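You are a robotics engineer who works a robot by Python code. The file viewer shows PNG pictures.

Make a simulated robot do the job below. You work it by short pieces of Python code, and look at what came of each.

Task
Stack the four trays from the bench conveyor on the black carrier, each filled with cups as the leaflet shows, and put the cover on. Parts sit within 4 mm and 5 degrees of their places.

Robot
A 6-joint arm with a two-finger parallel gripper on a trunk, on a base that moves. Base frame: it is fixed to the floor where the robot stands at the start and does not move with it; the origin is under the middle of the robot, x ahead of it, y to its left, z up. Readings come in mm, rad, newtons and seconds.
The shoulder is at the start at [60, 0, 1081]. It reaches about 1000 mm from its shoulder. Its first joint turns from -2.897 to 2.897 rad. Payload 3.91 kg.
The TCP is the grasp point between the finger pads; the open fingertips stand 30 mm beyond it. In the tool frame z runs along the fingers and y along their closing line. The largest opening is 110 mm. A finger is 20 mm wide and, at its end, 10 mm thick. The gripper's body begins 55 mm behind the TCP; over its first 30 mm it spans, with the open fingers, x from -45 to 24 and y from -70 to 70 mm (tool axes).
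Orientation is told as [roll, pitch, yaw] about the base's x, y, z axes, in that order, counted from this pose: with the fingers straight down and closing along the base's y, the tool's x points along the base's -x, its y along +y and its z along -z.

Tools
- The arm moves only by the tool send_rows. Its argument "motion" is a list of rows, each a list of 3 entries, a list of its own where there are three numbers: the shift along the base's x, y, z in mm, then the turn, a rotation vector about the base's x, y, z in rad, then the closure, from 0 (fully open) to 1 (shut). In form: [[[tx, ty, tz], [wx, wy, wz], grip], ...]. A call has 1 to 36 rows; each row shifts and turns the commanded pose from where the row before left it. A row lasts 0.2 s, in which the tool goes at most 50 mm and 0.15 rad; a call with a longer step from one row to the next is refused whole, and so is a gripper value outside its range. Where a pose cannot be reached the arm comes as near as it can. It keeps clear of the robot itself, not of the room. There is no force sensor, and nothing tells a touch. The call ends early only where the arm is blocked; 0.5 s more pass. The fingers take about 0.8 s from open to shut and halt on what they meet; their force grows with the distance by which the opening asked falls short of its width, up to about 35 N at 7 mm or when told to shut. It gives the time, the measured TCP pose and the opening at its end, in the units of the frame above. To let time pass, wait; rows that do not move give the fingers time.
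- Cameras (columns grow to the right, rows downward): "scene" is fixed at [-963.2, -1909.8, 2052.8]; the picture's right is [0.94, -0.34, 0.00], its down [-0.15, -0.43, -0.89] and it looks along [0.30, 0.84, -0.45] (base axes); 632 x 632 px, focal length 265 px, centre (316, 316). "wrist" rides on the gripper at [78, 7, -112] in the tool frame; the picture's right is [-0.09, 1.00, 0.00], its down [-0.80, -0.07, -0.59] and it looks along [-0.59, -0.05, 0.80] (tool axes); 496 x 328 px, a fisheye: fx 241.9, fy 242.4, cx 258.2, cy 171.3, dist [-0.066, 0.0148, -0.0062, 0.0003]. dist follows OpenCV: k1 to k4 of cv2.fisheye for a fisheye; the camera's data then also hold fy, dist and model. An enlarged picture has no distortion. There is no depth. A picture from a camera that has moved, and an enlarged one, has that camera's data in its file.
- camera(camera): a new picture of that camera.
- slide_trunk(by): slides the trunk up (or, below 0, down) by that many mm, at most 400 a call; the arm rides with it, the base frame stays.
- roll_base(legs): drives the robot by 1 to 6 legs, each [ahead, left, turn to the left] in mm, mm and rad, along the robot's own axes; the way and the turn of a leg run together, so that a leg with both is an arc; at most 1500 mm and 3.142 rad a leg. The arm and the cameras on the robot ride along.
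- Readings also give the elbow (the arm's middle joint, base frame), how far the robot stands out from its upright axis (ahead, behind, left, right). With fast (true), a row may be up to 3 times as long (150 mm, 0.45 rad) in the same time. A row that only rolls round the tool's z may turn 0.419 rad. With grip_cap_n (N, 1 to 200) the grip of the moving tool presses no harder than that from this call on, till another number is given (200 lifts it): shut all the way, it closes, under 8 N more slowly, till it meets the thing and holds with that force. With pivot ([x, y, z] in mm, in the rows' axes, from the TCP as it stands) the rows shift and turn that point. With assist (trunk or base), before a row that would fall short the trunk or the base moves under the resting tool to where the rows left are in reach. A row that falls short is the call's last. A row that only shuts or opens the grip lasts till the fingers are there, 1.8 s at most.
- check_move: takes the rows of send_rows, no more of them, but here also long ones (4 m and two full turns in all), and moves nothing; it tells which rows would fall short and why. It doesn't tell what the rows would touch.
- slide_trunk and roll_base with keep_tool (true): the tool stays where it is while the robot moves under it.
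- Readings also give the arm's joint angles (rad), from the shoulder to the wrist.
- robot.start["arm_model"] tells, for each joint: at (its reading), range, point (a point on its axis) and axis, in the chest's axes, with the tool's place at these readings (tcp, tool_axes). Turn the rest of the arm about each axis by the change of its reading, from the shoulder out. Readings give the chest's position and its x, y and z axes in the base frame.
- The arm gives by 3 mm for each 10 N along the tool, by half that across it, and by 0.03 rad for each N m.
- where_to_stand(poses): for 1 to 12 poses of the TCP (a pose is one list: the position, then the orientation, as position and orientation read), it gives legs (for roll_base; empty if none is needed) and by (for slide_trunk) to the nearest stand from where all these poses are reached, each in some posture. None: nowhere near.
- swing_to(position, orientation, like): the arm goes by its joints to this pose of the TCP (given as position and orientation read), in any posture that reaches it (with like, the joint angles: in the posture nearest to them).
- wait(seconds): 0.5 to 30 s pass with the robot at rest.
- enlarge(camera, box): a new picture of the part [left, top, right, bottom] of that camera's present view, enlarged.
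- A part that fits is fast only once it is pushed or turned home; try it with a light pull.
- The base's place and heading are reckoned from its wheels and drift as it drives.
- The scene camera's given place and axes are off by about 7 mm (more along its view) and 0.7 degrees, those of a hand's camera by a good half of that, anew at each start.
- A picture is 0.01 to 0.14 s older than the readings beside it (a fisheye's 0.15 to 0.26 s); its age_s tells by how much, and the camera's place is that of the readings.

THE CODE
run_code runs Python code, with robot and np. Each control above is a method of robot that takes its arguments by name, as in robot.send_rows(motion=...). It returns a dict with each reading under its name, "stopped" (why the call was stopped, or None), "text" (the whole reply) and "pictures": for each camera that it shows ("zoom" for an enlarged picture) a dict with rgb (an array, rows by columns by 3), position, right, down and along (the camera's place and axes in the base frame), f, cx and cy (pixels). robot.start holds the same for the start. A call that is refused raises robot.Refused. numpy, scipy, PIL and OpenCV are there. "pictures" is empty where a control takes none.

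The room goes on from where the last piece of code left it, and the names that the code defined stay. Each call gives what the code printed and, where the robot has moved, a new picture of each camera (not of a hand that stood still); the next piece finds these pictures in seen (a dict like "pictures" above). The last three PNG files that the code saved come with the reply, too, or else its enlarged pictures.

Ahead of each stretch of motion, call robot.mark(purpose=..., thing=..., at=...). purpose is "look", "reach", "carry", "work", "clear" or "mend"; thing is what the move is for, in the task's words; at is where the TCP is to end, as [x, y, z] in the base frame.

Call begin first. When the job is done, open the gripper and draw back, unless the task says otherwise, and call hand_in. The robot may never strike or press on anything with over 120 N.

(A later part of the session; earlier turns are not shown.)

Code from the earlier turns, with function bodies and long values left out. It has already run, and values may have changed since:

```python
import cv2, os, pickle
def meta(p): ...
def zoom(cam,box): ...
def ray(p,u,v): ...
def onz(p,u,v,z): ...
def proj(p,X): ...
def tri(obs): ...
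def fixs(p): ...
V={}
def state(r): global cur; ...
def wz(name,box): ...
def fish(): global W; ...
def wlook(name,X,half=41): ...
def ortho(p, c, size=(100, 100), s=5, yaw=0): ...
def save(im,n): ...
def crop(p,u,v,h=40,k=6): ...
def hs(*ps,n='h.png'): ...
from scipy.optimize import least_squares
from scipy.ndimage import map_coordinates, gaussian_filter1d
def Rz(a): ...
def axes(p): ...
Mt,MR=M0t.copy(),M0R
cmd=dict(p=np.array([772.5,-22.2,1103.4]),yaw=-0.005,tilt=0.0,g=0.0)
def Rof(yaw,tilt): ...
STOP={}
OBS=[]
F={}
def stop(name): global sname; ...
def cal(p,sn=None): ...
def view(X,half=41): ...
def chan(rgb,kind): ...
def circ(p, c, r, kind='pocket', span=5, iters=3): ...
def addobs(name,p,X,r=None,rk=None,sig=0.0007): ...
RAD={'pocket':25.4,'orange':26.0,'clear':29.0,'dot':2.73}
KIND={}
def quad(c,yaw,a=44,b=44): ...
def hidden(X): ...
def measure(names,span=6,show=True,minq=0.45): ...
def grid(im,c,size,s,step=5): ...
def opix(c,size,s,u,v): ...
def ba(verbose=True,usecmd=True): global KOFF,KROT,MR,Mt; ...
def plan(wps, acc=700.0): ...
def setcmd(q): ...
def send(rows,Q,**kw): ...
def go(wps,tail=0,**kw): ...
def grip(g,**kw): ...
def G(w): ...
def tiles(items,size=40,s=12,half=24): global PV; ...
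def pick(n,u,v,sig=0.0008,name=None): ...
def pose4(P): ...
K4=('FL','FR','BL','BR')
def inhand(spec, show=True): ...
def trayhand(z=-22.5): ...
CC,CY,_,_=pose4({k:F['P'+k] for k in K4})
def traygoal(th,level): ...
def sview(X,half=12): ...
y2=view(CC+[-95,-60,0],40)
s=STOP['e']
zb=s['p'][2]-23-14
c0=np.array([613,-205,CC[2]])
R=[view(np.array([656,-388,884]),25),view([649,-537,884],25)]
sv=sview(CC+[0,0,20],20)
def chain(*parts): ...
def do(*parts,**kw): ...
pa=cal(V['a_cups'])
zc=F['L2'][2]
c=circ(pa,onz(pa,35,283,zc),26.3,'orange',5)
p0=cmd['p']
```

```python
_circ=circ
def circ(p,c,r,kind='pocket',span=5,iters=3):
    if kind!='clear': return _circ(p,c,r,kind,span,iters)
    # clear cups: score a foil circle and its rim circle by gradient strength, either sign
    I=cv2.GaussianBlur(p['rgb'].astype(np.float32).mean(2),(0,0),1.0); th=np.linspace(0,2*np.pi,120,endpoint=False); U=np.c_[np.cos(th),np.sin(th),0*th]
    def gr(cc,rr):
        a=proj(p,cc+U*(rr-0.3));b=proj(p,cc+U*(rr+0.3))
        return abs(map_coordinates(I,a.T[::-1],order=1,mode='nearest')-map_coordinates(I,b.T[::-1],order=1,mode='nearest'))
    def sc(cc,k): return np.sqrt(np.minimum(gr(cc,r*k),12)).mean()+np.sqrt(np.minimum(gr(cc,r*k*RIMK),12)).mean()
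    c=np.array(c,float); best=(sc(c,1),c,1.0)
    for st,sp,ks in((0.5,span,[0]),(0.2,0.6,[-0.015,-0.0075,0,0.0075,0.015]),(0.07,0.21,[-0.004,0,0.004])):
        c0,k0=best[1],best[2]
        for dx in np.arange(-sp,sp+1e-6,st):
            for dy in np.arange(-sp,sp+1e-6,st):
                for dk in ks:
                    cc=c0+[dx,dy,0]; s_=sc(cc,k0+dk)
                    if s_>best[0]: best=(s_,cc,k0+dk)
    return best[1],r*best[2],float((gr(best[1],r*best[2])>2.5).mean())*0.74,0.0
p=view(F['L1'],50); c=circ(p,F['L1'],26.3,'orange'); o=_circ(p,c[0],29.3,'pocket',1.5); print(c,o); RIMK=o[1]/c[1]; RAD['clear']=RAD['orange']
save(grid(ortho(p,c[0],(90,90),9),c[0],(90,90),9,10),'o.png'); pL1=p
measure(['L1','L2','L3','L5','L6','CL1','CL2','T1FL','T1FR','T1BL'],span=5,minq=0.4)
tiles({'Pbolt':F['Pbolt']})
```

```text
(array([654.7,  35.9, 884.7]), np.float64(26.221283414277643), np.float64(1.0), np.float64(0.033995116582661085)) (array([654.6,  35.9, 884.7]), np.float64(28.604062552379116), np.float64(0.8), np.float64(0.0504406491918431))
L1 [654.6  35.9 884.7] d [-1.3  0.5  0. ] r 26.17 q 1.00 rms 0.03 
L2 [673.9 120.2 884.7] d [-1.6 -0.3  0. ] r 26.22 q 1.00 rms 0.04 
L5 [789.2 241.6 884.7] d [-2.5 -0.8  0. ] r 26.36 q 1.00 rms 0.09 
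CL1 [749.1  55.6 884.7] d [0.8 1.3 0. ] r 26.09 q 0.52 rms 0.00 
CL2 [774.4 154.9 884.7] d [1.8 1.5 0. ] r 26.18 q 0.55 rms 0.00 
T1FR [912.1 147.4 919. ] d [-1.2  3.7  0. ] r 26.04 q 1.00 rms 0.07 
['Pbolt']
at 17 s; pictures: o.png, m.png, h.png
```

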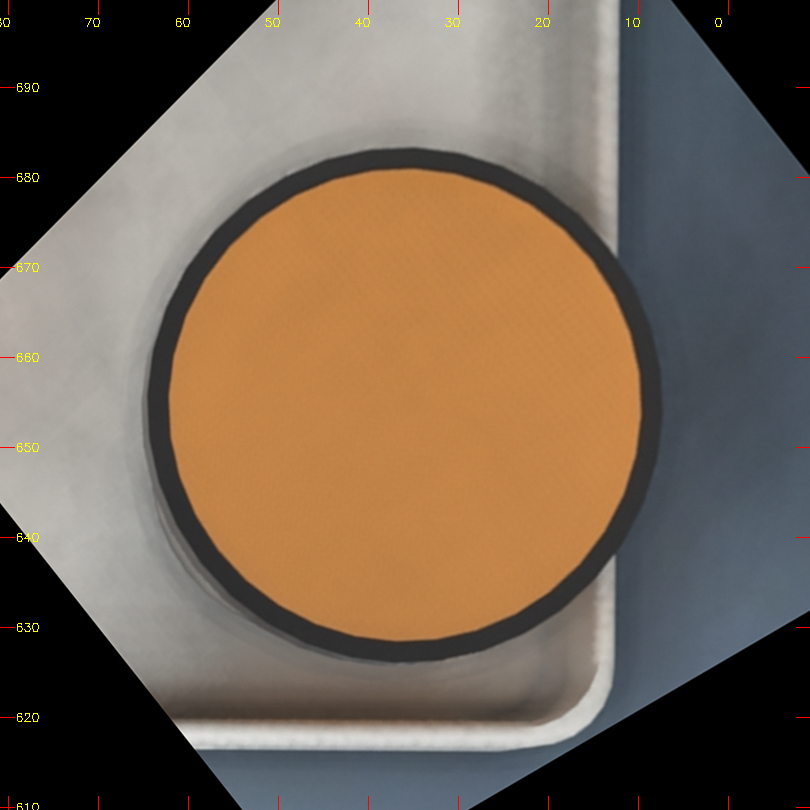

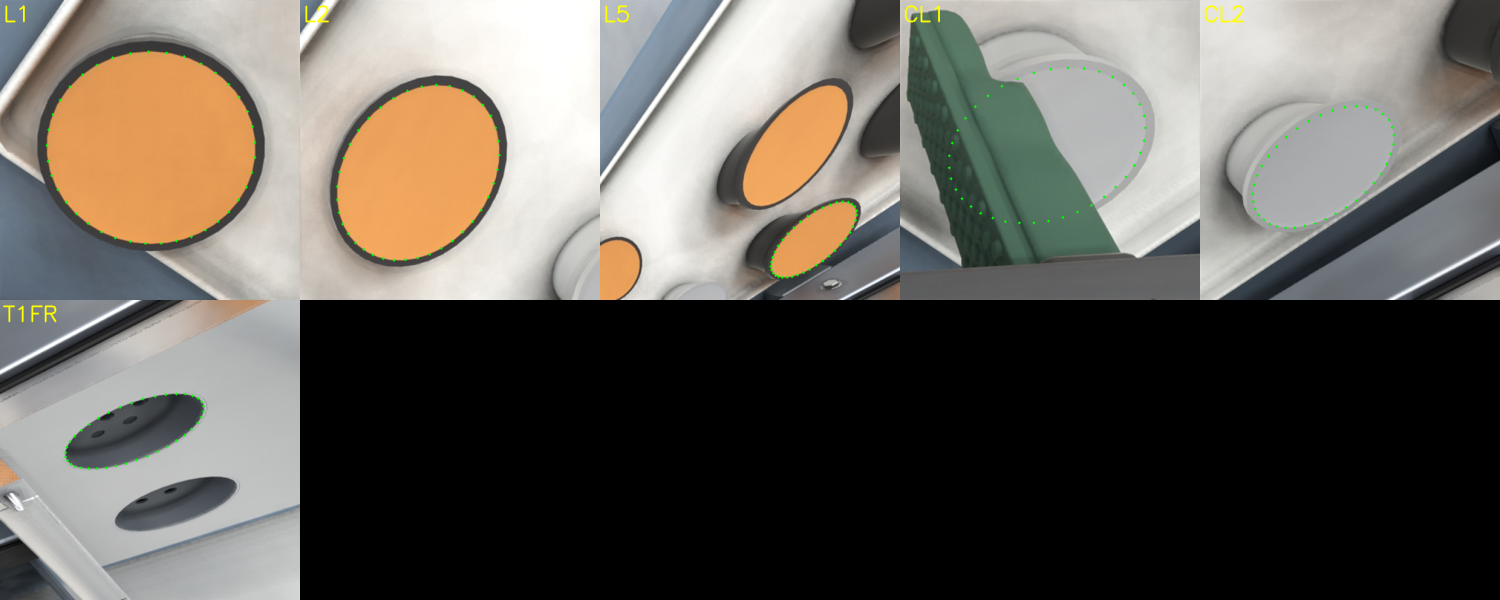

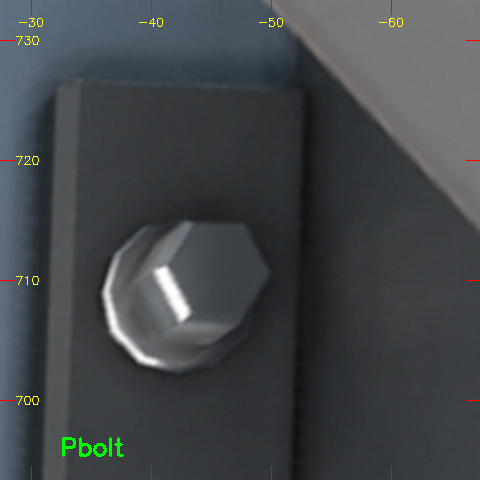

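```python
pick('Pbolt',178,295,0.001)
for o in OBS:
    if o['rk']=='clear': o['rk']='orange'; o['sig']=0.001
sd=ba(); RAD['clear']=RAD['orange']
print('carrier',pose4({k:F['P'+k] for k in K4}),F['Pbolt'])
for k in('L1','L2','L5','CL1','CL2','R1','R2'): print(k,F[k],sd[k])
ims=[]
th=np.linspace(0,6.283,60); U=np.c_[np.cos(th),np.sin(th),0*th]
for n in('L5','CL2'):
    p=view(F[n]-[0,0,15],30); im=cv2.resize(p['rgb'],None,fx=2,fy=2,interpolation=cv2.INTER_CUBIC)
    for dz,r_,col in((0,28.7,(0,255,0)),(-30,22,(255,0,0)),(-30,24,(0,0,255))):
        for a in proj(p,F[n]+[0,0,dz]+r_*U): cv2.circle(im,(int(a[0]*2+.5),int(a[1]*2+.5)),2,col,-1)
    ims.append(im)
save(np.hstack(ims),'c.png')
```

```text
mount [-4.4  2.6  1.8  5.2  1.2  5.1] sd [0.5 0.4 0.7 0.8 1.4 2. ] cmd off [-1.3 -0.1  0.5 -0.1  2.8  0.4] rad {'orange': np.float64(26.44), 'pocket': np.float64(25.18)} rms 0.27 0.95 0.39
  d [936.7 -53.3 996.1] -cmd [-2.3  1.3 -1.8] [-0.5  4.   4.1] sd [0.4 0.4 0.4]
  e [ 707.4 -167.2  933.2] -cmd [-1.5 -0.8  0.8] [-0.5  4.1 -0.7] sd [0.5 0.6 0.6]
  f [ 709.  -166.9  916.8] -cmd [-1.3 -2.   1.3] [-1.6  2.1 -1.1] sd [0.6 0.6 0.5]
  g [654.5  35.7 945.4] -cmd [-1.4  0.3  0.4] [ 0.5  4.3 -1.5] sd [0.5 0.4 0.4]
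carrier (array([ 709.1, -167.7,  879.7]), np.float64(-0.0353), np.float64(169.0), np.float64(196.27)) [713.4 -48.3 854.6]
L1 [655.3  35.5 884.1] [0.6 0.5 0.9]
L2 [674.8 120.5 884.2] [0.6 0.5 0.9]
L5 [791.1 242.8 884.2] [0.7 0.7 0.9]
CL1 [750.6  55.3 884.1] [0.7 0.5 0.9]
CL2 [776.1 155.4 884.2] [0.8 0.6 0.9]
R1 [ 655.2 -389.9  884.2] [0.9 1.1 0.9]
R2 [ 755.2 -389.3  884.1] [0.8 1.  0.9]
at 17 s; pictures: c.png
```

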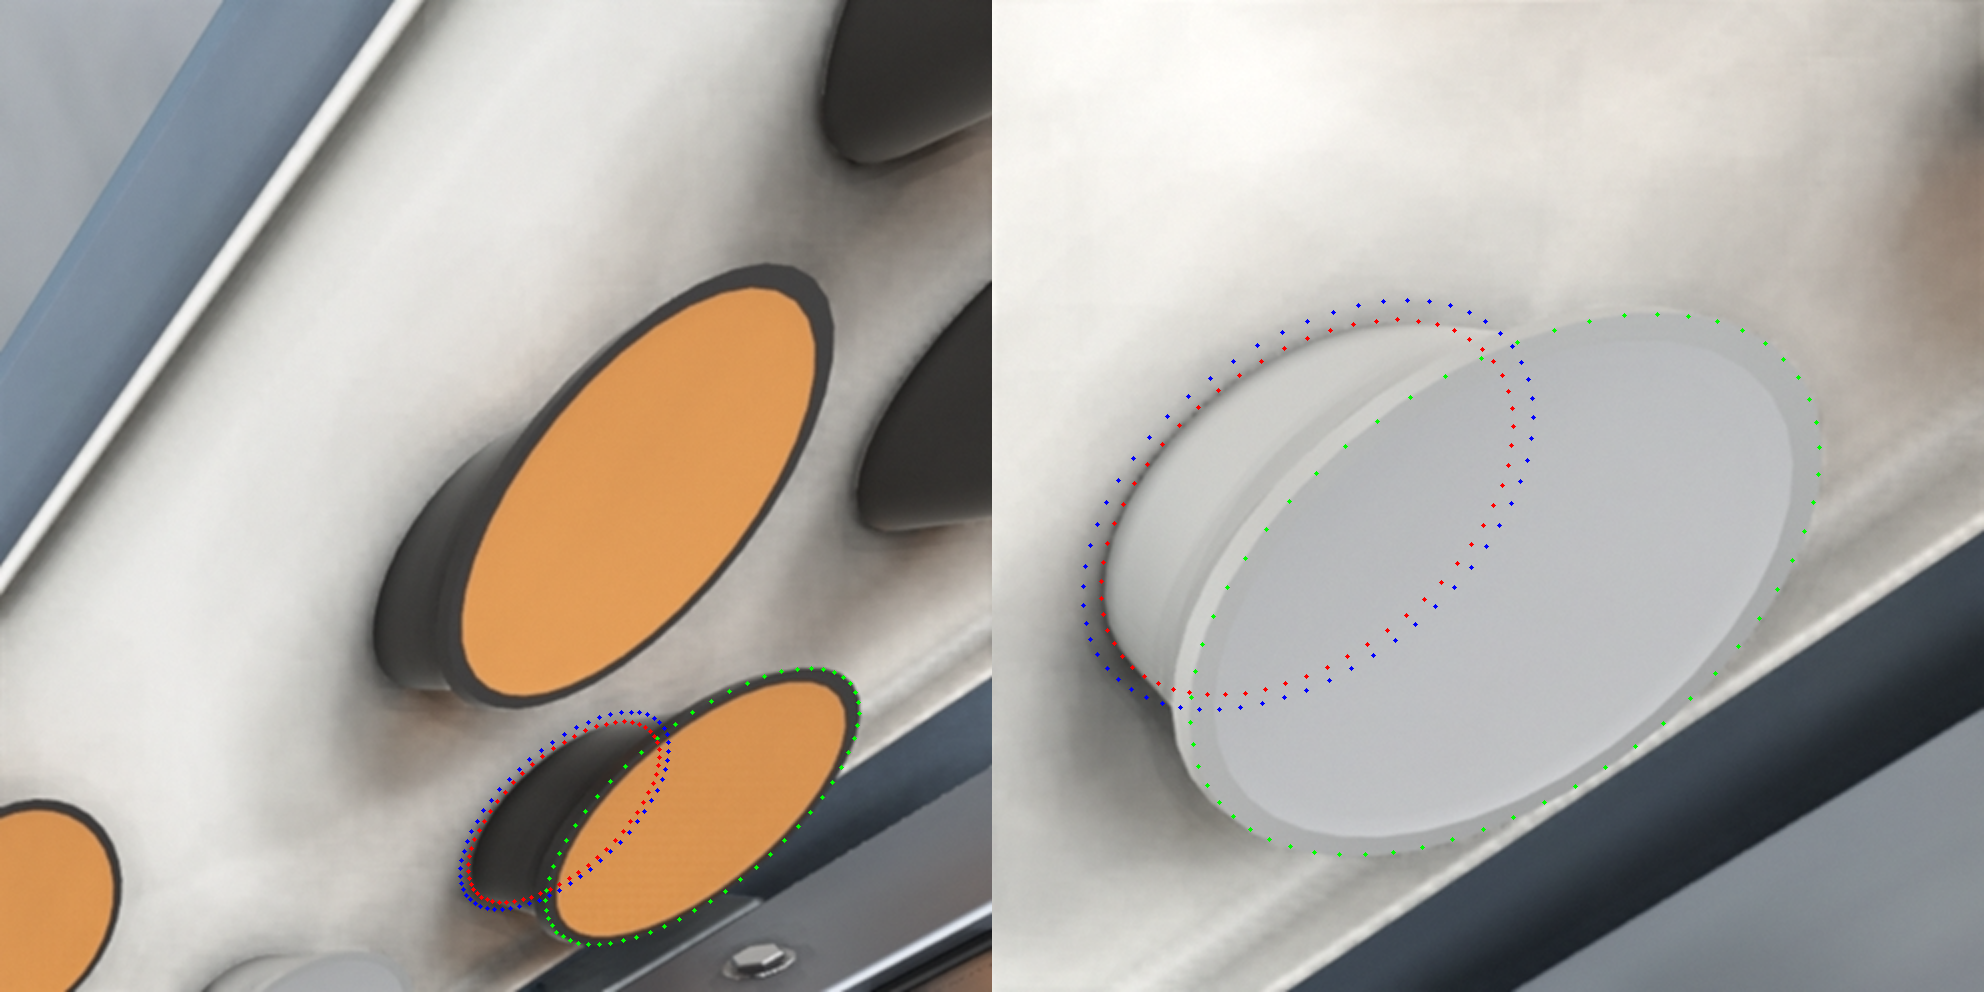

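```python
def cuphand(kind='orange',z=-17.5):
    s=STOP[sname]; Xh=np.array([0,0,z]); p=view(s['p']+s['R'].apply(Xh),62)
    ph=dict(p); A=MR.as_matrix(); ph.update(position=Mt.copy(),right=A[:,0],down=A[:,1],along=A[:,2])
    c=circ(ph,Xh,RAD['orange'],kind,5); X=Mt+(c[0]-Mt)*RAD['orange']/c[1]
    im=p['rgb'].copy(); th=np.linspace(0,6.283,40)
    for a in proj(ph,c[0]+c[1]*np.c_[np.cos(th),np.sin(th),0*th]): cv2.circle(im,(int(round(a[0])),int(round(a[1]))),2,(0,255,0),-1)
    save(im,'k.png')
    with np.printoptions(precision=2): print('cup in hand',X,'q %.2f rms %.2f'%c[2:],'world',s['p']+s['R'].apply(X))
    return X
s=STOP['g']; e=s['p']-s['pk']
tg=F['L1']+[0,0,17]-e; print(tg)
do([dict(p=tg,g=G(70),v=90)],1.0,grip_cap_n=12)
stop('h'); ch=cuphand()
```

```text
[656.7  35.2 900.7]
n 4 t 21.1 pos [656.   34.2 900.5] err [-0.7 -1.  -0.2] rpy [-0.004, -0.002, -0.819] w 57.1 q [-0.92, 0.703, 0.0, 1.908, -0.002, 0.532, 1.735] trunk [-496.0, 44.0] 
h cmd [656.7  35.2 900.7] read-cmd [-0.7 -1.  -0.2] cam-cmd [-0.7 -1.9 -1.1] mrad [-4.2  1.6 -2. ] [-2.9  0.7 -0.3] w 57.1
cup in hand [ -2.09  -0.05 -17.34] q 1.00 rms 0.04 world [654.51  35.17 882.73]
at 21 s; pictures: scene, wrist, k.png
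```

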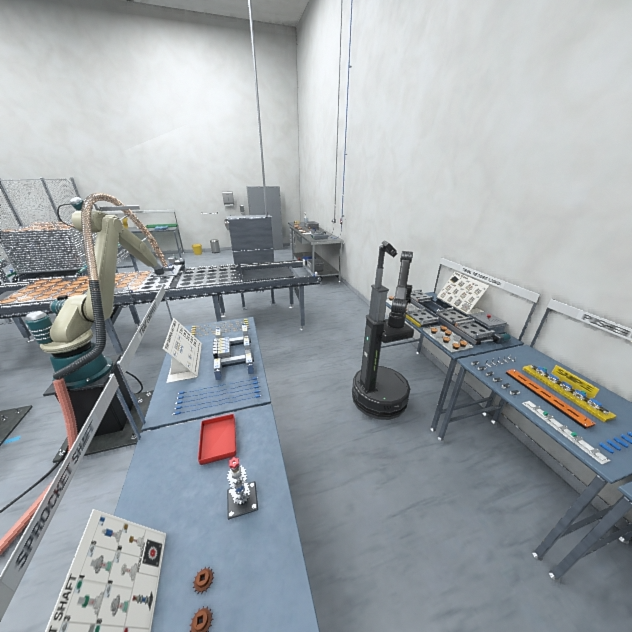

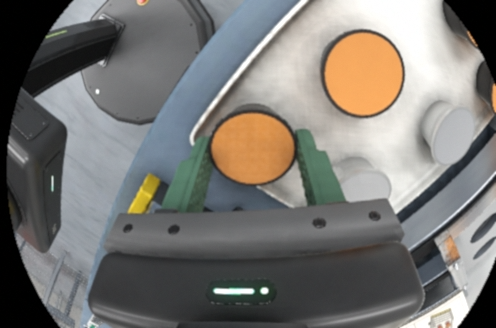

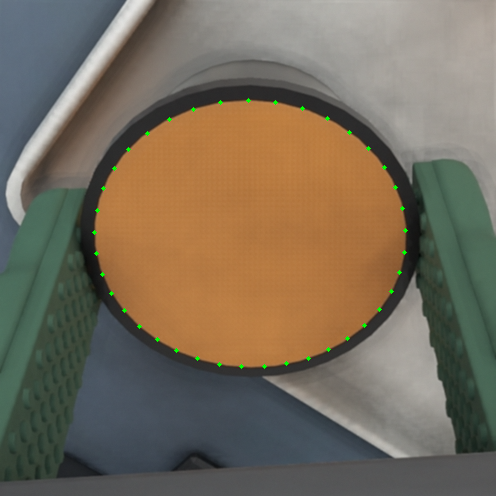

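```python
CC,CY,_,_=pose4({k:F['P'+k] for k in K4})
SG4=dict(FL=(-1,1),FR=(-1,-1),BL=(1,1),BR=(1,-1))
STK={0:(CC[:2].copy(),CY)}
def pocket(level,k):
    c,y=STK.get(level,STK[max(STK)]); return np.r_[c+Rz(y).apply([43.5*SG4[k][0],43.5*SG4[k][1],0])[:2],CC[2]+14+37*level]
def carryz(level): return CC[2]+37*level+44+13+47.5
EOFF=np.array([-1.2,-0.8,0.3])
def carrycup(level,k,ch,yaw=None,thing='orange cup',gap=9):
    yaw=cmd['yaw'] if yaw is None else yaw
    seat=pocket(level,k)+[0,0,19]-Rz(yaw).apply(ch)-EOFF
    robot.mark(purpose='carry',thing=thing,at=seat.round().tolist())
    p0=cmd['p']; H=carryz(level)
    go([dict(p=[p0[0],p0[1],930],v=130,b=0.1),dict(p=[p0[0],p0[1],H+8],v=200,b=38),dict(p=[seat[0],seat[1],H+4],yaw=yaw,v=220,b=26),dict(p=seat+[0,0,11+gap],v=110)])
    return seat
seat=carrycup(0,'BL',ch)
stop('i'); ch=cuphand()
```

```text
n 10 t 23.6 pos [ 758.8 -128.5  948.2] err [ 2.  -2.1 -1.6] rpy [-0.004, -0.002, -0.819] w 57.1 q [-0.422, 0.599, 0.0, 1.855, -0.003, 0.689, 1.237] trunk [-496.0, 44.0] 
i cmd [ 756.8 -126.4  949.8] read-cmd [ 2.  -2.1 -1.6] cam-cmd [ 1.4 -2.8 -2.1] mrad [-4.2  1.6 -2. ] [-3.   1.  -0.4] w 57.1
cup in hand [ -2.07  -0.06 -17.35] q 1.00 rms 0.04 world [ 757.   -127.45  930.61]
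at 24 s; pictures: scene, wrist, k.png
```

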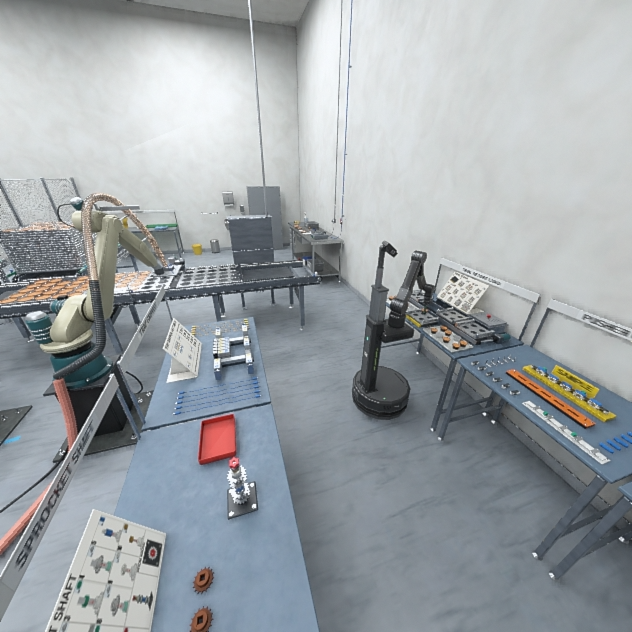

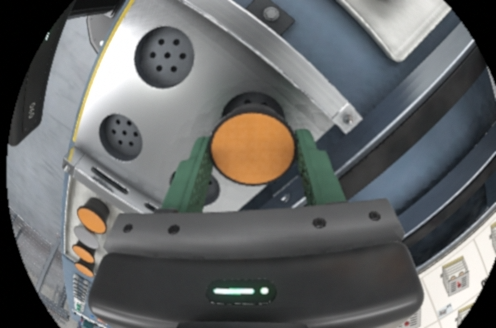

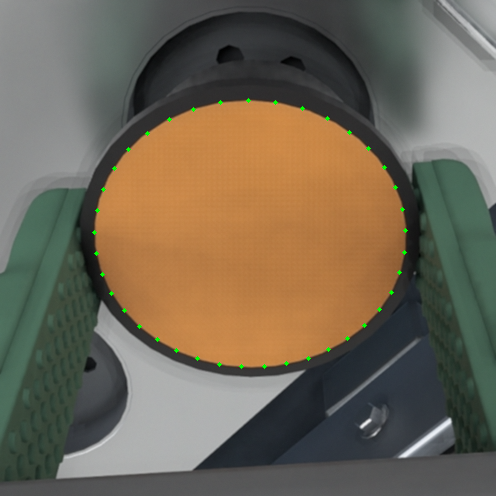

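```python
def arcfit(p,c,r,th0,dth=1.15,span=6):
    # fixed-radius fit to the part of a pocket's rim round direction th0
    I=chan(p['rgb'],'pocket'); c=np.array(c,float); th=np.linspace(th0-dth,th0+dth,60)
    for it in range(3):
        rr=np.arange(r-span,r+span,0.05)
        X=np.stack([c[0]+np.outer(np.cos(th),rr),c[1]+np.outer(np.sin(th),rr),np.full((len(th),len(rr)),c[2])],-1)
        uv=proj(p,X.reshape(-1,3)); P=map_coordinates(I,[uv[:,1],uv[:,0]],order=1,mode='nearest').reshape(len(th),-1)
        Gd=gaussian_filter1d(P,5,axis=1,order=1); k=Gd.argmax(1)
        E=np.stack([c[0]+np.cos(th)*rr[k],c[1]+np.sin(th)*rr[k]],1)
        f=lambda x:np.hypot(*(E-x).T)-r
        x=least_squares(f,c[:2],loss='soft_l1',f_scale=0.3).x; c[:2]=least_squares(f,x,loss='cauchy',f_scale=0.15).x; span=max(span/2,1.5)
    e=f(c[:2]); return c,(abs(e)<0.35).mean(),E
FILLED={l:{} for l in range(4)}
def hovercheck(level,k,ch):
    s=STOP[sname]; cup=s['p']+s['R'].apply(ch); ims=[]; obs={}; C=cal(W)['position']; zs=[]
    for j in K4:
        if j==k: continue
        kind=FILLED[level].get(j,'pocket'); X=pocket(level,j)+([0,0,0] if kind=='pocket' else [0,0,19])
        if kind=='clear' or hidden(X): continue
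        p=view(X,max(20,min(70,242*35/np.linalg.norm(X-C)))); c=circ(p,X,RAD[kind],kind,6)
        if c is None or c[2]<0.7: continue
        Y=C+(c[0]-C)*RAD[kind]/c[1]; obs[j]=(kind,c[0],Y); zs.append(Y[2]-X[2]); print(' ',j,kind,'plane',c[0]-X,'by size',Y-X,'q %.2f'%c[2])
    dz=np.sum(zs)/(len(zs)+0.7) if zs else 0
    X=pocket(level,k)+[0,0,dz]; p=view(X,50); d=C-X
    c,q,E=arcfit(p,X,RAD['pocket'],np.arctan2(d[1],d[0]))
    im=p['rgb'].copy()
    for a in proj(p,np.c_[E,np.full(len(E),X[2])]): cv2.circle(im,(int(round(a[0])),int(round(a[1]))),1,(255,0,0),-1)
    th=np.linspace(0,6.283,40)
    for a in proj(p,c+RAD['pocket']*np.c_[np.cos(th),np.sin(th),0*th]): cv2.circle(im,(int(round(a[0])),int(round(a[1]))),2,(0,255,0),-1)
    save(im,'p.png')
    move=c+[0,0,19]-cup
    print('dz %.1f'%dz,'target pocket',c,'vs map',c-pocket(level,k),'q %.2f'%q,'move',move)
    return move
mv=hovercheck(0,'BL',ch)
```

```text
FL pocket plane [1.1 0.8 0. ] by size [ 0.5 -0.1 -2.5] q 1.00
  FR pocket plane [1.1 1.6 0. ] by size [ 0.5 -0.4 -2.2] q 0.84
dz -1.7 target pocket [ 755.  -125.8  892. ] vs map [ 0.9 -0.  -1.7] q 1.00 move [ -2.    1.6 -19.6]
at 24 s; pictures: p.png
```

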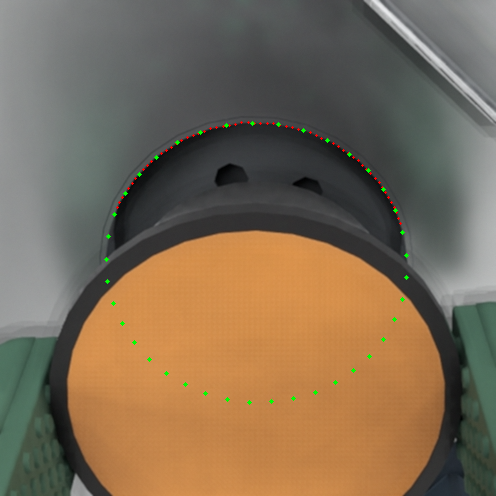

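```python
def lower(mv,extra=0.3):
    p0=cmd['p'].copy(); t=p0+mv
    go([dict(p=[t[0],t[1],p0[2]-4],v=40,b=2),dict(p=t-[0,0,extra],v=45)])
def seatcheck(level,k,kind):
    ch=cuphand(kind); s=STOP[sname]; cup=s['p']+s['R'].apply(ch); C=cal(W)['position']; ds=[]
    for j in K4:
        if j==k or j in FILLED[level]: continue
        X=pocket(level,j)
        if hidden(X): continue
        p=view(X,max(20,min(70,242*35/np.linalg.norm(X-C)))); c=circ(p,X,RAD['pocket'],'pocket',6)
        if c is None or c[2]<0.7: continue
        Y=C+(c[0]-C)*RAD['pocket']/c[1]; ds.append(Y-X)
    print('cup vs seat: by readings',cup-pocket(level,k)-[0,0,19],'by pockets',[cup-pocket(level,k)-[0,0,19]-d for d in ds])
lower(mv)
stop('j'); seatcheck(0,'BL','orange')
```

```text
n 3 t 24.5 pos [ 754.8 -125.2  930.1] err [ 0.  -0.4  0.2] rpy [-0.004, -0.002, -0.819] w 57.1 q [-0.433, 0.639, 0.0, 1.871, -0.005, 0.634, 1.25] trunk [-496.0, 44.0] 
j cmd [ 754.8 -124.8  929.9] read-cmd [ 0.  -0.4  0.2] cam-cmd [-0.7 -0.7 -1.1] mrad [-4.2  1.6 -2. ] [-1.4  0.4 -0.6] w 57.1
cup in hand [ -2.08  -0.05 -17.35] q 1.00 rms 0.04 world [ 752.98 -123.89  912.08]
cup vs seat: by readings [-1.1  1.9 -0.7] by pockets [array([-0.2,  0.4,  2.9]), array([-0.1,  0.9,  3.1])]
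at 24 s; pictures: scene, wrist, k.png
```

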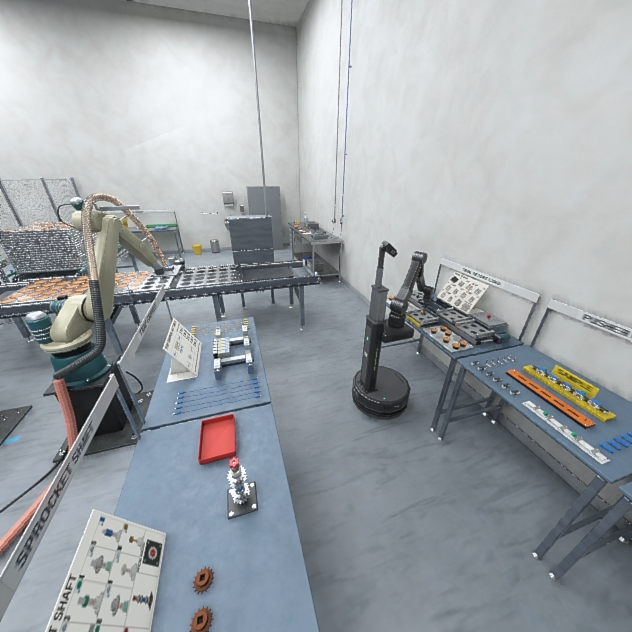

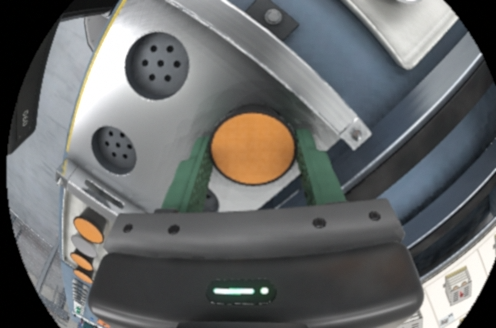

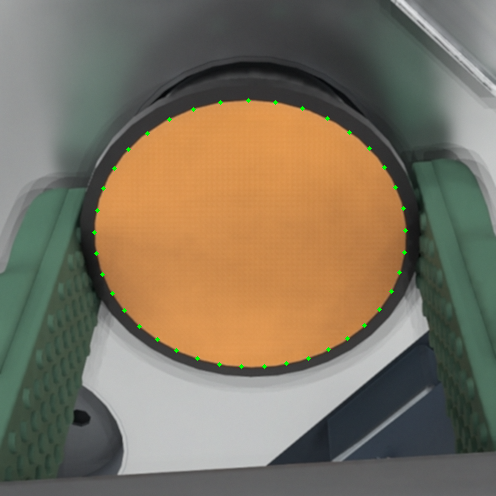

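```python
LEFT={n for n in F if KIND[n] in('orange','clear') and n[0] in 'LRC'}
def clearance(n,yaw,w=74):
    c=F[n][:2]; best=99
    for m in LEFT:
        if m==n: continue
        d=Rz(-yaw).apply(np.r_[F[m][:2]-c,0]); ax=max(abs(d[0])-10,0); y=abs(d[1]); ay=max(w/2-y,y-(w/2+10),0)
        best=min(best,np.hypot(ax,ay)-28.9)
    return best
def fetch(n,level,yaw=None,w=74,thing=None,hover=0,eoff=None):
    yaw=cmd['yaw'] if yaw is None else yaw
    thing=thing or ('clear cup' if KIND[n]=='clear' else 'orange cup')
    print('clearance %.1f'%clearance(n,yaw,w))
    tg=F[n]+[0,0,17+hover]-(EOFF if eoff is None else eoff); p0=cmd['p']; H=CC[2]+37*level+44+30+14
    robot.mark(purpose='reach',thing=thing,at=(tg-[0,0,hover]).round().tolist())
    wp=[dict(p=[p0[0],p0[1],H+6],v=160,b=24),dict(p=[tg[0],tg[1],max(H,975)],yaw=yaw,g=G(w),v=220,b=34),dict(p=tg+[0,0,22],v=170,b=0.1),dict(p=tg,v=80)]
    if hover: do(wp)
    else: do(wp,1.0,grip_cap_n=12)
def release(level,k,kind,w=68,down=0):
    thing='clear cup' if kind=='clear' else 'orange cup'
    if down: go([dict(p=cmd['p']-[0,0,down],v=30)])
    robot.mark(purpose='clear',thing=thing,at=(cmd['p']+[0,0,40]).round().tolist())
    grip(G(w)); FILLED[level][k]=kind
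LEFT.discard('L1')
release(0,'BL','orange',down=2)
fetch('CL1',0); LEFT.discard('CL1')
stop('k'); ch=cuphand('clear')
```

```text
n 1 t 24.8 pos [ 755.1 -125.8  929.8] err [ 0.3 -1.   1.9] rpy [-0.004, -0.002, -0.819] w 57.1 q [-0.433, 0.641, 0.0, 1.869, -0.003, 0.634, 1.25] trunk [-496.0, 44.0] 
n 1 t 25.6 pos [ 755.4 -124.5  928. ] err [0.6 0.3 0.1] rpy [-0.004, -0.002, -0.819] w 68.1 q [-0.435, 0.644, 0.0, 1.869, -0.005, 0.63, 1.251] trunk [-496.0, 44.0] 
clearance 31.8
n 11 t 30.0 pos [752.5  58.5 900.6] err [ 0.7  2.4 -0.2] rpy [-0.002, -0.002, -0.821] w 57.0 q [-0.787, 0.806, 0.0, 1.639, -0.002, 0.698, 1.602] trunk [-496.0, 44.0] 
k cmd [751.8  56.1 900.8] read-cmd [ 0.7  2.4 -0.2] cam-cmd [ 0.6  0.5 -0.2] mrad [-2.8  0.1 -4. ] [-1.3  0.7 -1.8] w 57.0
cup in hand [ -0.52   0.18 -17.96] q 0.71 rms 0.00 world [752.21  58.01 882.66]
at 30 s; pictures: scene, wrist, k.png
```

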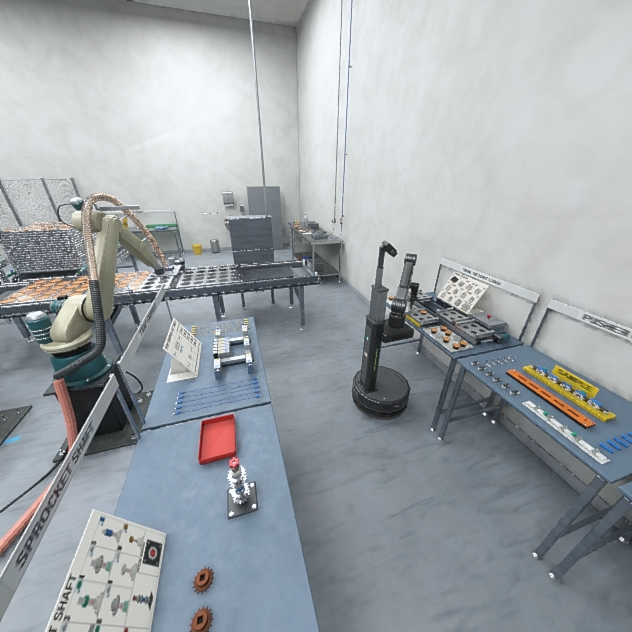

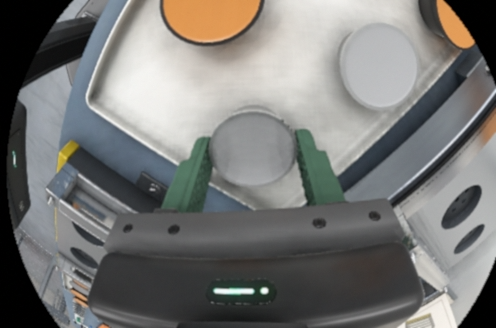

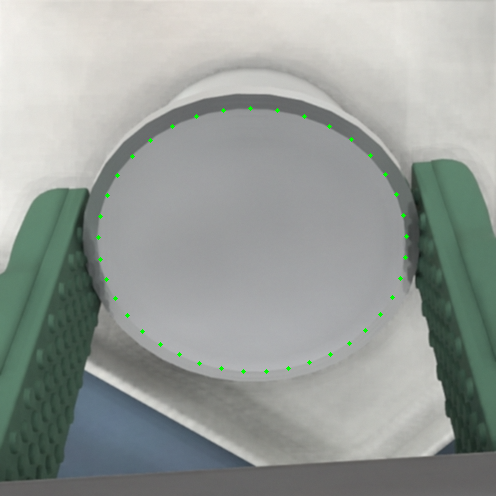

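```python
EOFF=np.array([0.3,-0.8,0.0])
seat=carrycup(0,'FL',ch,thing='clear cup')
stop('l'); mv=hovercheck(0,'FL',ch)
```

```text
n 10 t 32.6 pos [ 665.  -124.6  950.6] err [-2.1 -2.2 -0.1] rpy [-0.004, -0.002, -0.818] w 57.0 q [-0.557, 0.471, 0.0, 2.101, -0.002, 0.572, 1.372] trunk [-496.0, 44.0] 
l cmd [ 667.1 -122.4  950.7] read-cmd [-2.1 -2.2 -0.1] cam-cmd [-0.9 -1.5  1.1] mrad [-4.2  1.5 -1. ] [-0.3  0.3 -1.6] w 57.0
dz 0.0 target pocket [ 667.2 -122.   893.7] vs map [0.  0.7 0. ] q 1.00 move [  1.9   1.8 -20.5]
at 33 s; pictures: scene, wrist, p.png
```

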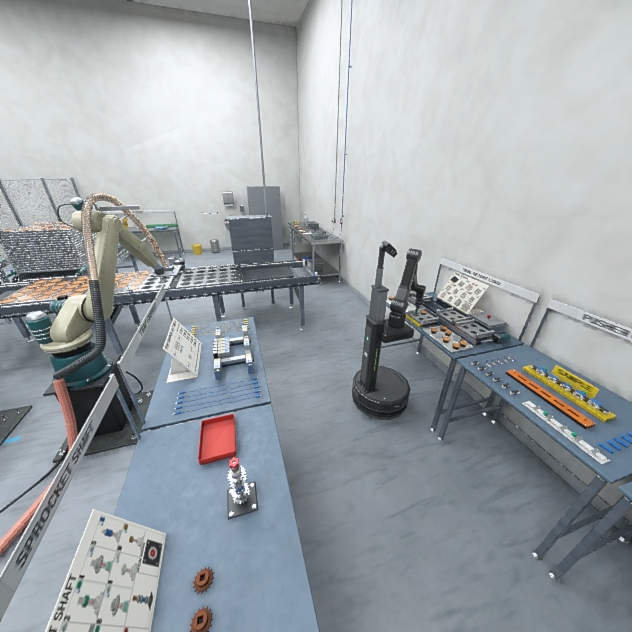

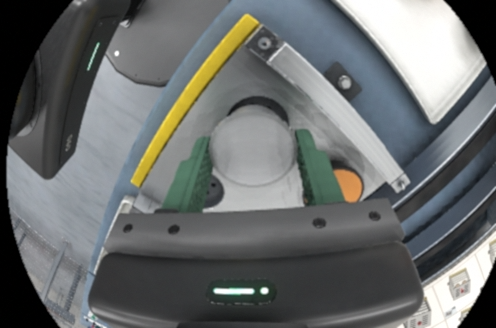

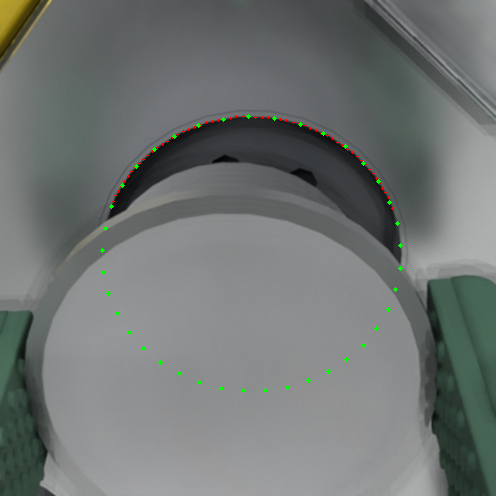

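```python
mv=mv+[0.4,-0.4,-1.5]
lower(mv,0.5)
stop('m'); seatcheck(0,'FL','clear')
F['CR1']=np.array([648.5,-457,884.2]);F['CR2']=np.array([749.5,-548,884.2])
for n in sorted(LEFT):
    print(n,F[n],[(d,round(clearance(n,np.radians(d),72))) for d in range(-90,91,15)])
```

```text
n 3 t 33.5 pos [ 669.8 -121.4  931.2] err [ 0.4 -0.4  3. ] rpy [-0.003, 0.001, -0.82] w 57.0 q [-0.557, 0.539, 0.0, 2.103, -0.002, 0.503, 1.372] trunk [-496.0, 44.0] 
m cmd [ 669.4 -121.   928.2] read-cmd [ 0.4 -0.4  3. ] cam-cmd [-1.   0.3  1.5] mrad [-1.3  2.9 -3. ] [-1.6 -0.  -2.1] w 57.0
cup in hand [ -0.51  -0.1  -17.96] q 0.69 rms 0.00 world [ 668.63 -120.8   912.49]
cup vs seat: by readings [ 1.5  1.9 -0.3] by pockets []
CL2 [776.1 155.4 884.2] [(-90, 32), (-75, 32), (-60, 30), (-45, 20), (-30, 14), (-15, 13), (0, 13), (15, 15), (30, 23), (45, 34), (60, 36), (75, 37), (90, 32)]
CR1 [ 648.5 -457.   884.2] [(-90, 17), (-75, 16), (-60, 16), (-45, 4), (-30, -5), (-15, -8), (0, -8), (15, -7), (30, 2), (45, 13), (60, 19), (75, 16), (90, 17)]
CR2 [ 749.5 -548.   884.2] [(-90, 27), (-75, 27), (-60, 23), (-45, 13), (-30, 7), (-15, 7), (0, 6), (15, 9), (30, 14), (45, 22), (60, 28), (75, 26), (90, 27)]
L2 [674.8 120.5 884.2] [(-90, 32), (-75, 32), (-60, 31), (-45, 34), (-30, 41), (-15, 51), (0, 53), (15, 57), (30, 65), (45, 57), (60, 46), (75, 37), (90, 32)]
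L3 [711.4 244.3 884.2] [(-90, 5), (-75, 4), (-60, 9), (-45, 19), (-30, 19), (-15, 10), (0, 6), (15, 7), (30, 7), (45, 13), (60, 8), (75, 4), (90, 5)]
L4 [694.  324.6 884.2] [(-90, -1), (-75, -2), (-60, 4), (-45, 14), (-30, 19), (-15, 10), (0, 6), (15, 7), (30, 7), (45, 13), (60, 3), (75, -2), (90, -1)]
L5 [791.1 242.8 884.2] [(-90, 5), (-75, 4), (-60, 9), (-45, 19), (-30, 14), (-15, 13), (0, 9), (15, 10), (30, 9), (45, 13), (60, 8), (75, 4), (90, 5)]
L6 [767.9 324.4 884.1] [(-90, -1), (-75, -2), (-60, 4), (-45, 14), (-30, 23), (-15, 14), (0, 9), (15, 10), (30, 9), (45, 13), (60, 3), (75, -2), (90, -1)]
R1 [ 655.2 -389.9  884.2] [(-90, 25), (-75, 24), (-60, 16), (-45, 4), (-30, -5), (-15, -8), (0, -8), (15, -7), (30, 2), (45, 13), (60, 23), (75, 24), (90, 25)]
R2 [ 755.2 -389.3  884.1] [(-90, 25), (-75, 24), (-60, 15), (-45, 4), (-30, -3), (-15, -3), (0, -4), (15, 0), (30, 10), (45, 22), (60, 28), (75, 24), (90, 25)]
R3 [ 740.3 -460.1  884.1] [(-90, 17), (-75, 16), (-60, 15), (-45, 4), (-30, -3), (-15, -3), (0, -4), (15, 0), (30, 10), (45, 22), (60, 19), (75, 16), (90, 17)]
R4 [ 648.  -538.2  884.2] [(-90, 27), (-75, 27), (-60, 31), (-45, 20), (-30, 10), (-15, 5), (0, 6), (15, 5), (30, 10), (45, 20), (60, 28), (75, 26), (90, 27)]
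R5 [ 653.7 -635.2  884.3] [(-90, 5), (-75, 4), (-60, 7), (-45, 15), (-30, 27), (-15, 22), (0, 22), (15, 21), (30, 24), (45, 23), (60, 12), (75, 5), (90, 5)]
R6 [ 733.5 -628.2  884.3] [(-90, 5), (-75, 4), (-60, 7), (-45, 13), (-30, 7), (-15, 7), (0, 6), (15, 9), (30, 18), (45, 23), (60, 12), (75, 5), (90, 5)]
at 34 s; pictures: scene, wrist, k.png
```

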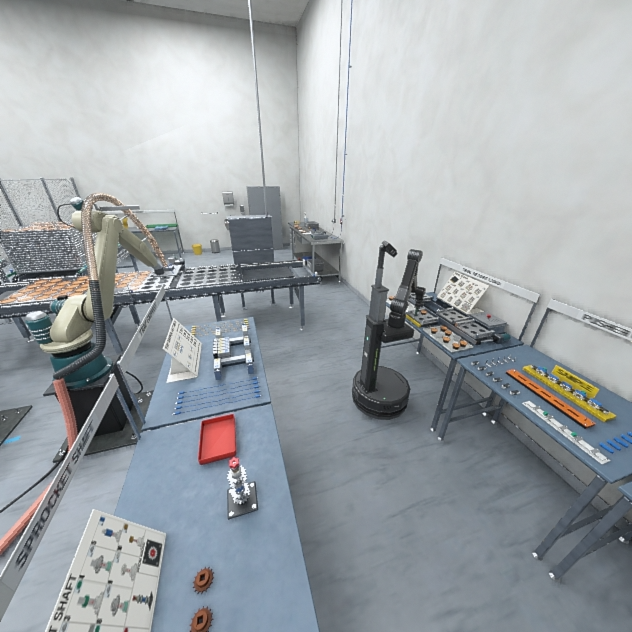

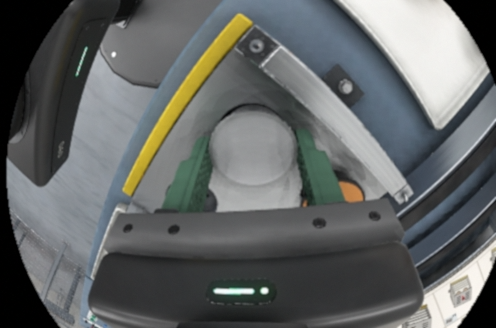

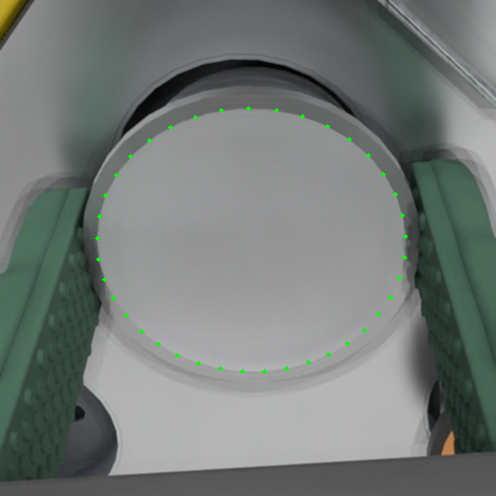

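```python
release(0,'FL','clear')
EOFF=np.array([-0.3,-1.0,0.0])
fetch('R1',0,yaw=np.radians(-62)); LEFT.discard('R1')
stop('n'); ch=cuphand('orange')
measure(['R2','R3'],show=False)
```

```text
n 1 t 34.4 pos [ 667.6 -122.9  929.2] err [-1.8 -1.9  1. ] rpy [-0.003, 0.001, -0.82] w 67.9 q [-0.559, 0.541, 0.0, 2.103, -0.002, 0.499, 1.375] trunk [-496.0, 44.0] 
clearance 17.2
n 13 t 39.9 pos [ 653.6 -389.7  901.1] err [-1.9 -0.8 -0.1] rpy [0.0, 0.004, -1.082] w 56.5 q [0.318, 0.639, 0.0, 2.08, 0.009, 0.426, 0.749] trunk [-496.0, 44.0] 
n cmd [ 655.5 -388.9  901.2] read-cmd [-1.9 -0.8 -0.1] cam-cmd [-1.2 -1.6 -0. ] mrad [3.5 1.9 0.1] [6.4 0.3 3.3] w 56.5
cup in hand [  2.28  -0.05 -18.04] q 1.00 rms 0.05 world [ 654.96 -392.05  883.07]
R2 [ 753.2 -391.8  884.1] d [-2.  -2.5  0. ] r 26.23 q 0.47 rms 0.04
at 40 s; pictures: scene, wrist, k.png
```

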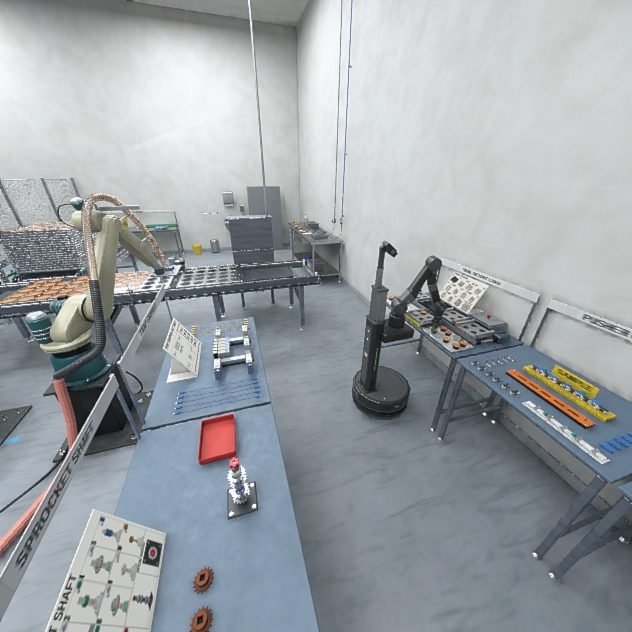

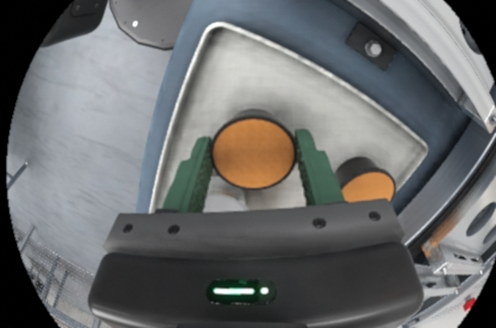

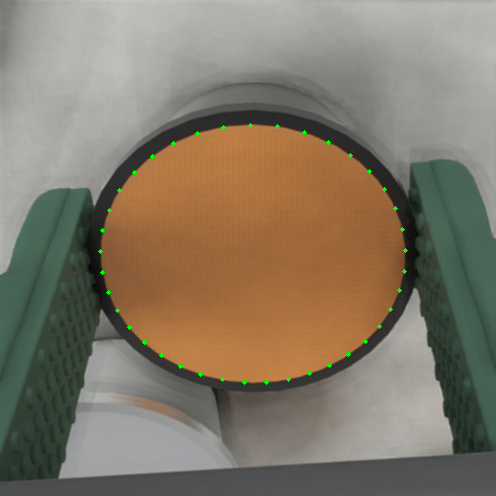

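```python
def hovercheck(level,k,ch):
    s=STOP[sname]; cup=s['p']+s['R'].apply(ch); C=cal(W)['position']
    X=pocket(level,k); p=view(X,50); d=C-X
    c,q,E=arcfit(p,X,RAD['pocket'],np.arctan2(d[1],d[0]),1.05)
    im=p['rgb'].copy(); th=np.linspace(0,6.283,40)
    for a in proj(p,c+RAD['pocket']*np.c_[np.cos(th),np.sin(th),0*th]): cv2.circle(im,(int(round(a[0])),int(round(a[1]))),2,(0,255,0),-1)
    save(im,'p.png')
    move=c+[0,0,19]-cup; e=s['p']-s['pk']
    print('target pocket',c,'vs map',c-X,'q %.2f'%q,'offset',move,'track',e)
    assert q>0.75 and np.hypot(*move[:2])<7
    POCK.append((level,k,c-X))
    return move+0.5*e
POCK=[]
EOFF=np.array([-0.2,0.0,0.0])
seat=carrycup(0,'FR',ch)
stop('o'); mv=hovercheck(0,'FR',ch)
```

```text
n 10 t 42.4 pos [ 662.3 -207.1  950.4] err [-1.   0.5 -0.4] rpy [-0.001, 0.002, -1.08] w 56.5 q [-0.3, 0.445, 0.0, 2.155, 0.003, 0.545, 1.374] trunk [-496.0, 44.0] 
o cmd [ 663.3 -207.6  950.8] read-cmd [-1.   0.5 -0.4] cam-cmd [-1.5  0.7 -0.1] mrad [1.3 1.8 2.1] [4.  1.2 2.3] w 56.5
target pocket [ 662.5 -209.1  893.7] vs map [-1.6  0.5  0. ] q 1.00 offset [ -0.5  -0.1 -19.7] track [-1.2  0.6 -0.2]
at 42 s; pictures: scene, wrist, p.png
```

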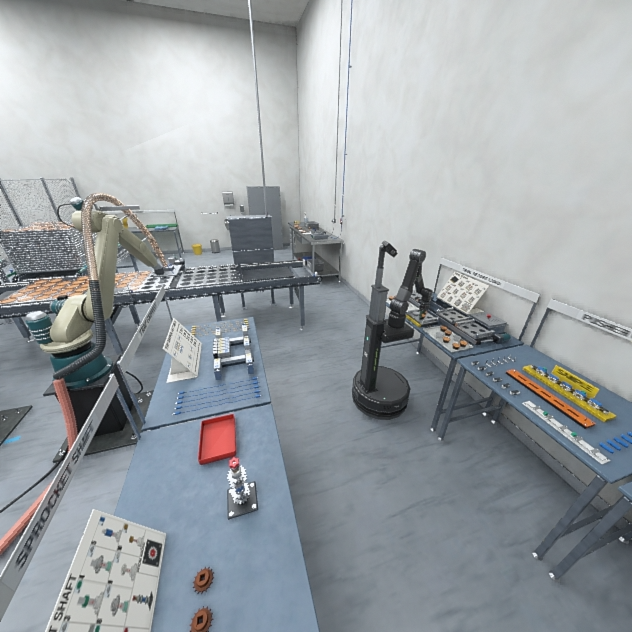

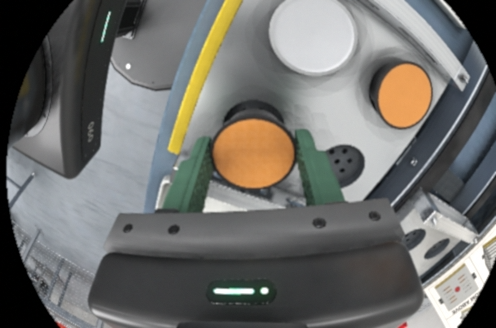

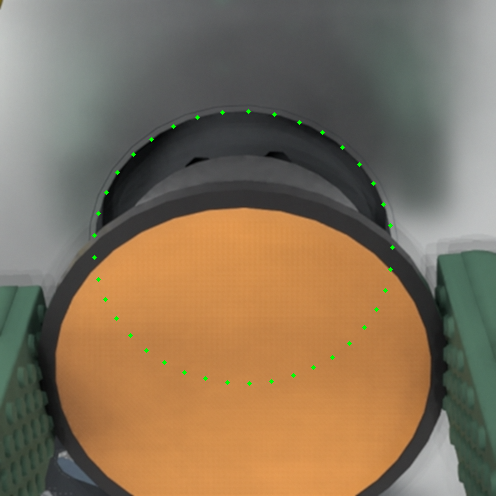

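```python
def checkcups(level):
    C=cal(W)['position']; ims=[]
    for j,kind in FILLED[level].items():
        X=pocket(level,j)+[0,0,19]
        if hidden(X): continue
        p=view(X,max(20,min(70,242*36/np.linalg.norm(X-C)))); c=circ(p,X,RAD['orange'],kind,5)
        if c is None: continue
        Y=C+(c[0]-C)*RAD['orange']/c[1]; print(' placed',level,j,kind,'on plane',c[0]-X,'by size',Y-X,'q %.2f rms %.2f'%c[2:])
def seatcup(level,k,kind,mv):
    lower(mv,1.0); stop('s%d%s'%(level,k)); c2=cuphand(kind); s=STOP[sname]; d=s['p']+s['R'].apply(c2)-pocket(level,k)-[0,0,19]
    print('cup vs seat',d); assert abs(d[2])<2.8 and np.hypot(*d[:2])<4.5
    release(level,k,kind)
checkcups(0)
seatcup(0,'FR','orange',mv)
F['R2']=F['R2']+[-1,-2,0]
EOFF=np.array([-0.8,-1.0,0.0])
fetch('R2',0,yaw=np.radians(-62)); LEFT.discard('R2')
stop('p'); ch=cuphand('orange')
```

```text
placed 0 BL orange on plane [-1.9  2.7  0. ] by size [-1.7  2.7 -0.2] q 1.00 rms 0.06
 placed 0 FL clear on plane [0.2 1.3 0. ] by size [ 0.3  1.3 -0.5] q 0.70 rms 0.00
n 3 t 43.3 pos [ 662.6 -208.1  931. ] err [ 0.5 -0.7  1.1] rpy [0.0, 0.002, -1.08] w 56.5 q [-0.3, 0.51, 0.0, 2.168, 0.003, 0.464, 1.374] trunk [-496.0, 44.0] 
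s0FR cmd [ 662.1 -207.4  929.9] read-cmd [ 0.5 -0.7  1.1] cam-cmd [ 0.6 -0.   0.4] mrad [1.8 0.9 2.1] [1.2 0.2 3.9] w 56.5
cup in hand [  2.31  -0.05 -18.02] q 1.00 rms 0.05 world [ 663.71 -209.82  912.63]
cup vs seat [-0.4 -0.2 -0.1]
n 1 t 44.0 pos [ 662.  -207.6  929.9] err [-0.1 -0.2 -0. ] rpy [0.0, 0.002, -1.08] w 68.6 q [-0.3, 0.511, 0.0, 2.168, 0.003, 0.463, 1.372] trunk [-496.0, 44.0] 
clearance 15.3
n 11 t 49.6 pos [ 754.1 -390.3  901.5] err [-0.9  0.   0.4] rpy [-0.004, 0.004, -1.078] w 57.2 q [0.241, 0.731, 0.0, 1.817, 0.002, 0.599, 0.833] trunk [-496.0, 44.0] 
p cmd [ 755.  -390.3  901.1] read-cmd [-0.9  0.   0.4] cam-cmd [-0.1 -0.1 -0.9] mrad [1.6 5.4 4.1] [5.1 5.4 3.7] w 57.2
cup in hand [  1.82  -0.02 -19.31] q 1.00 rms 0.05 world [ 755.2  -391.92  881.56]
at 50 s; pictures: scene, wrist, k.png
```

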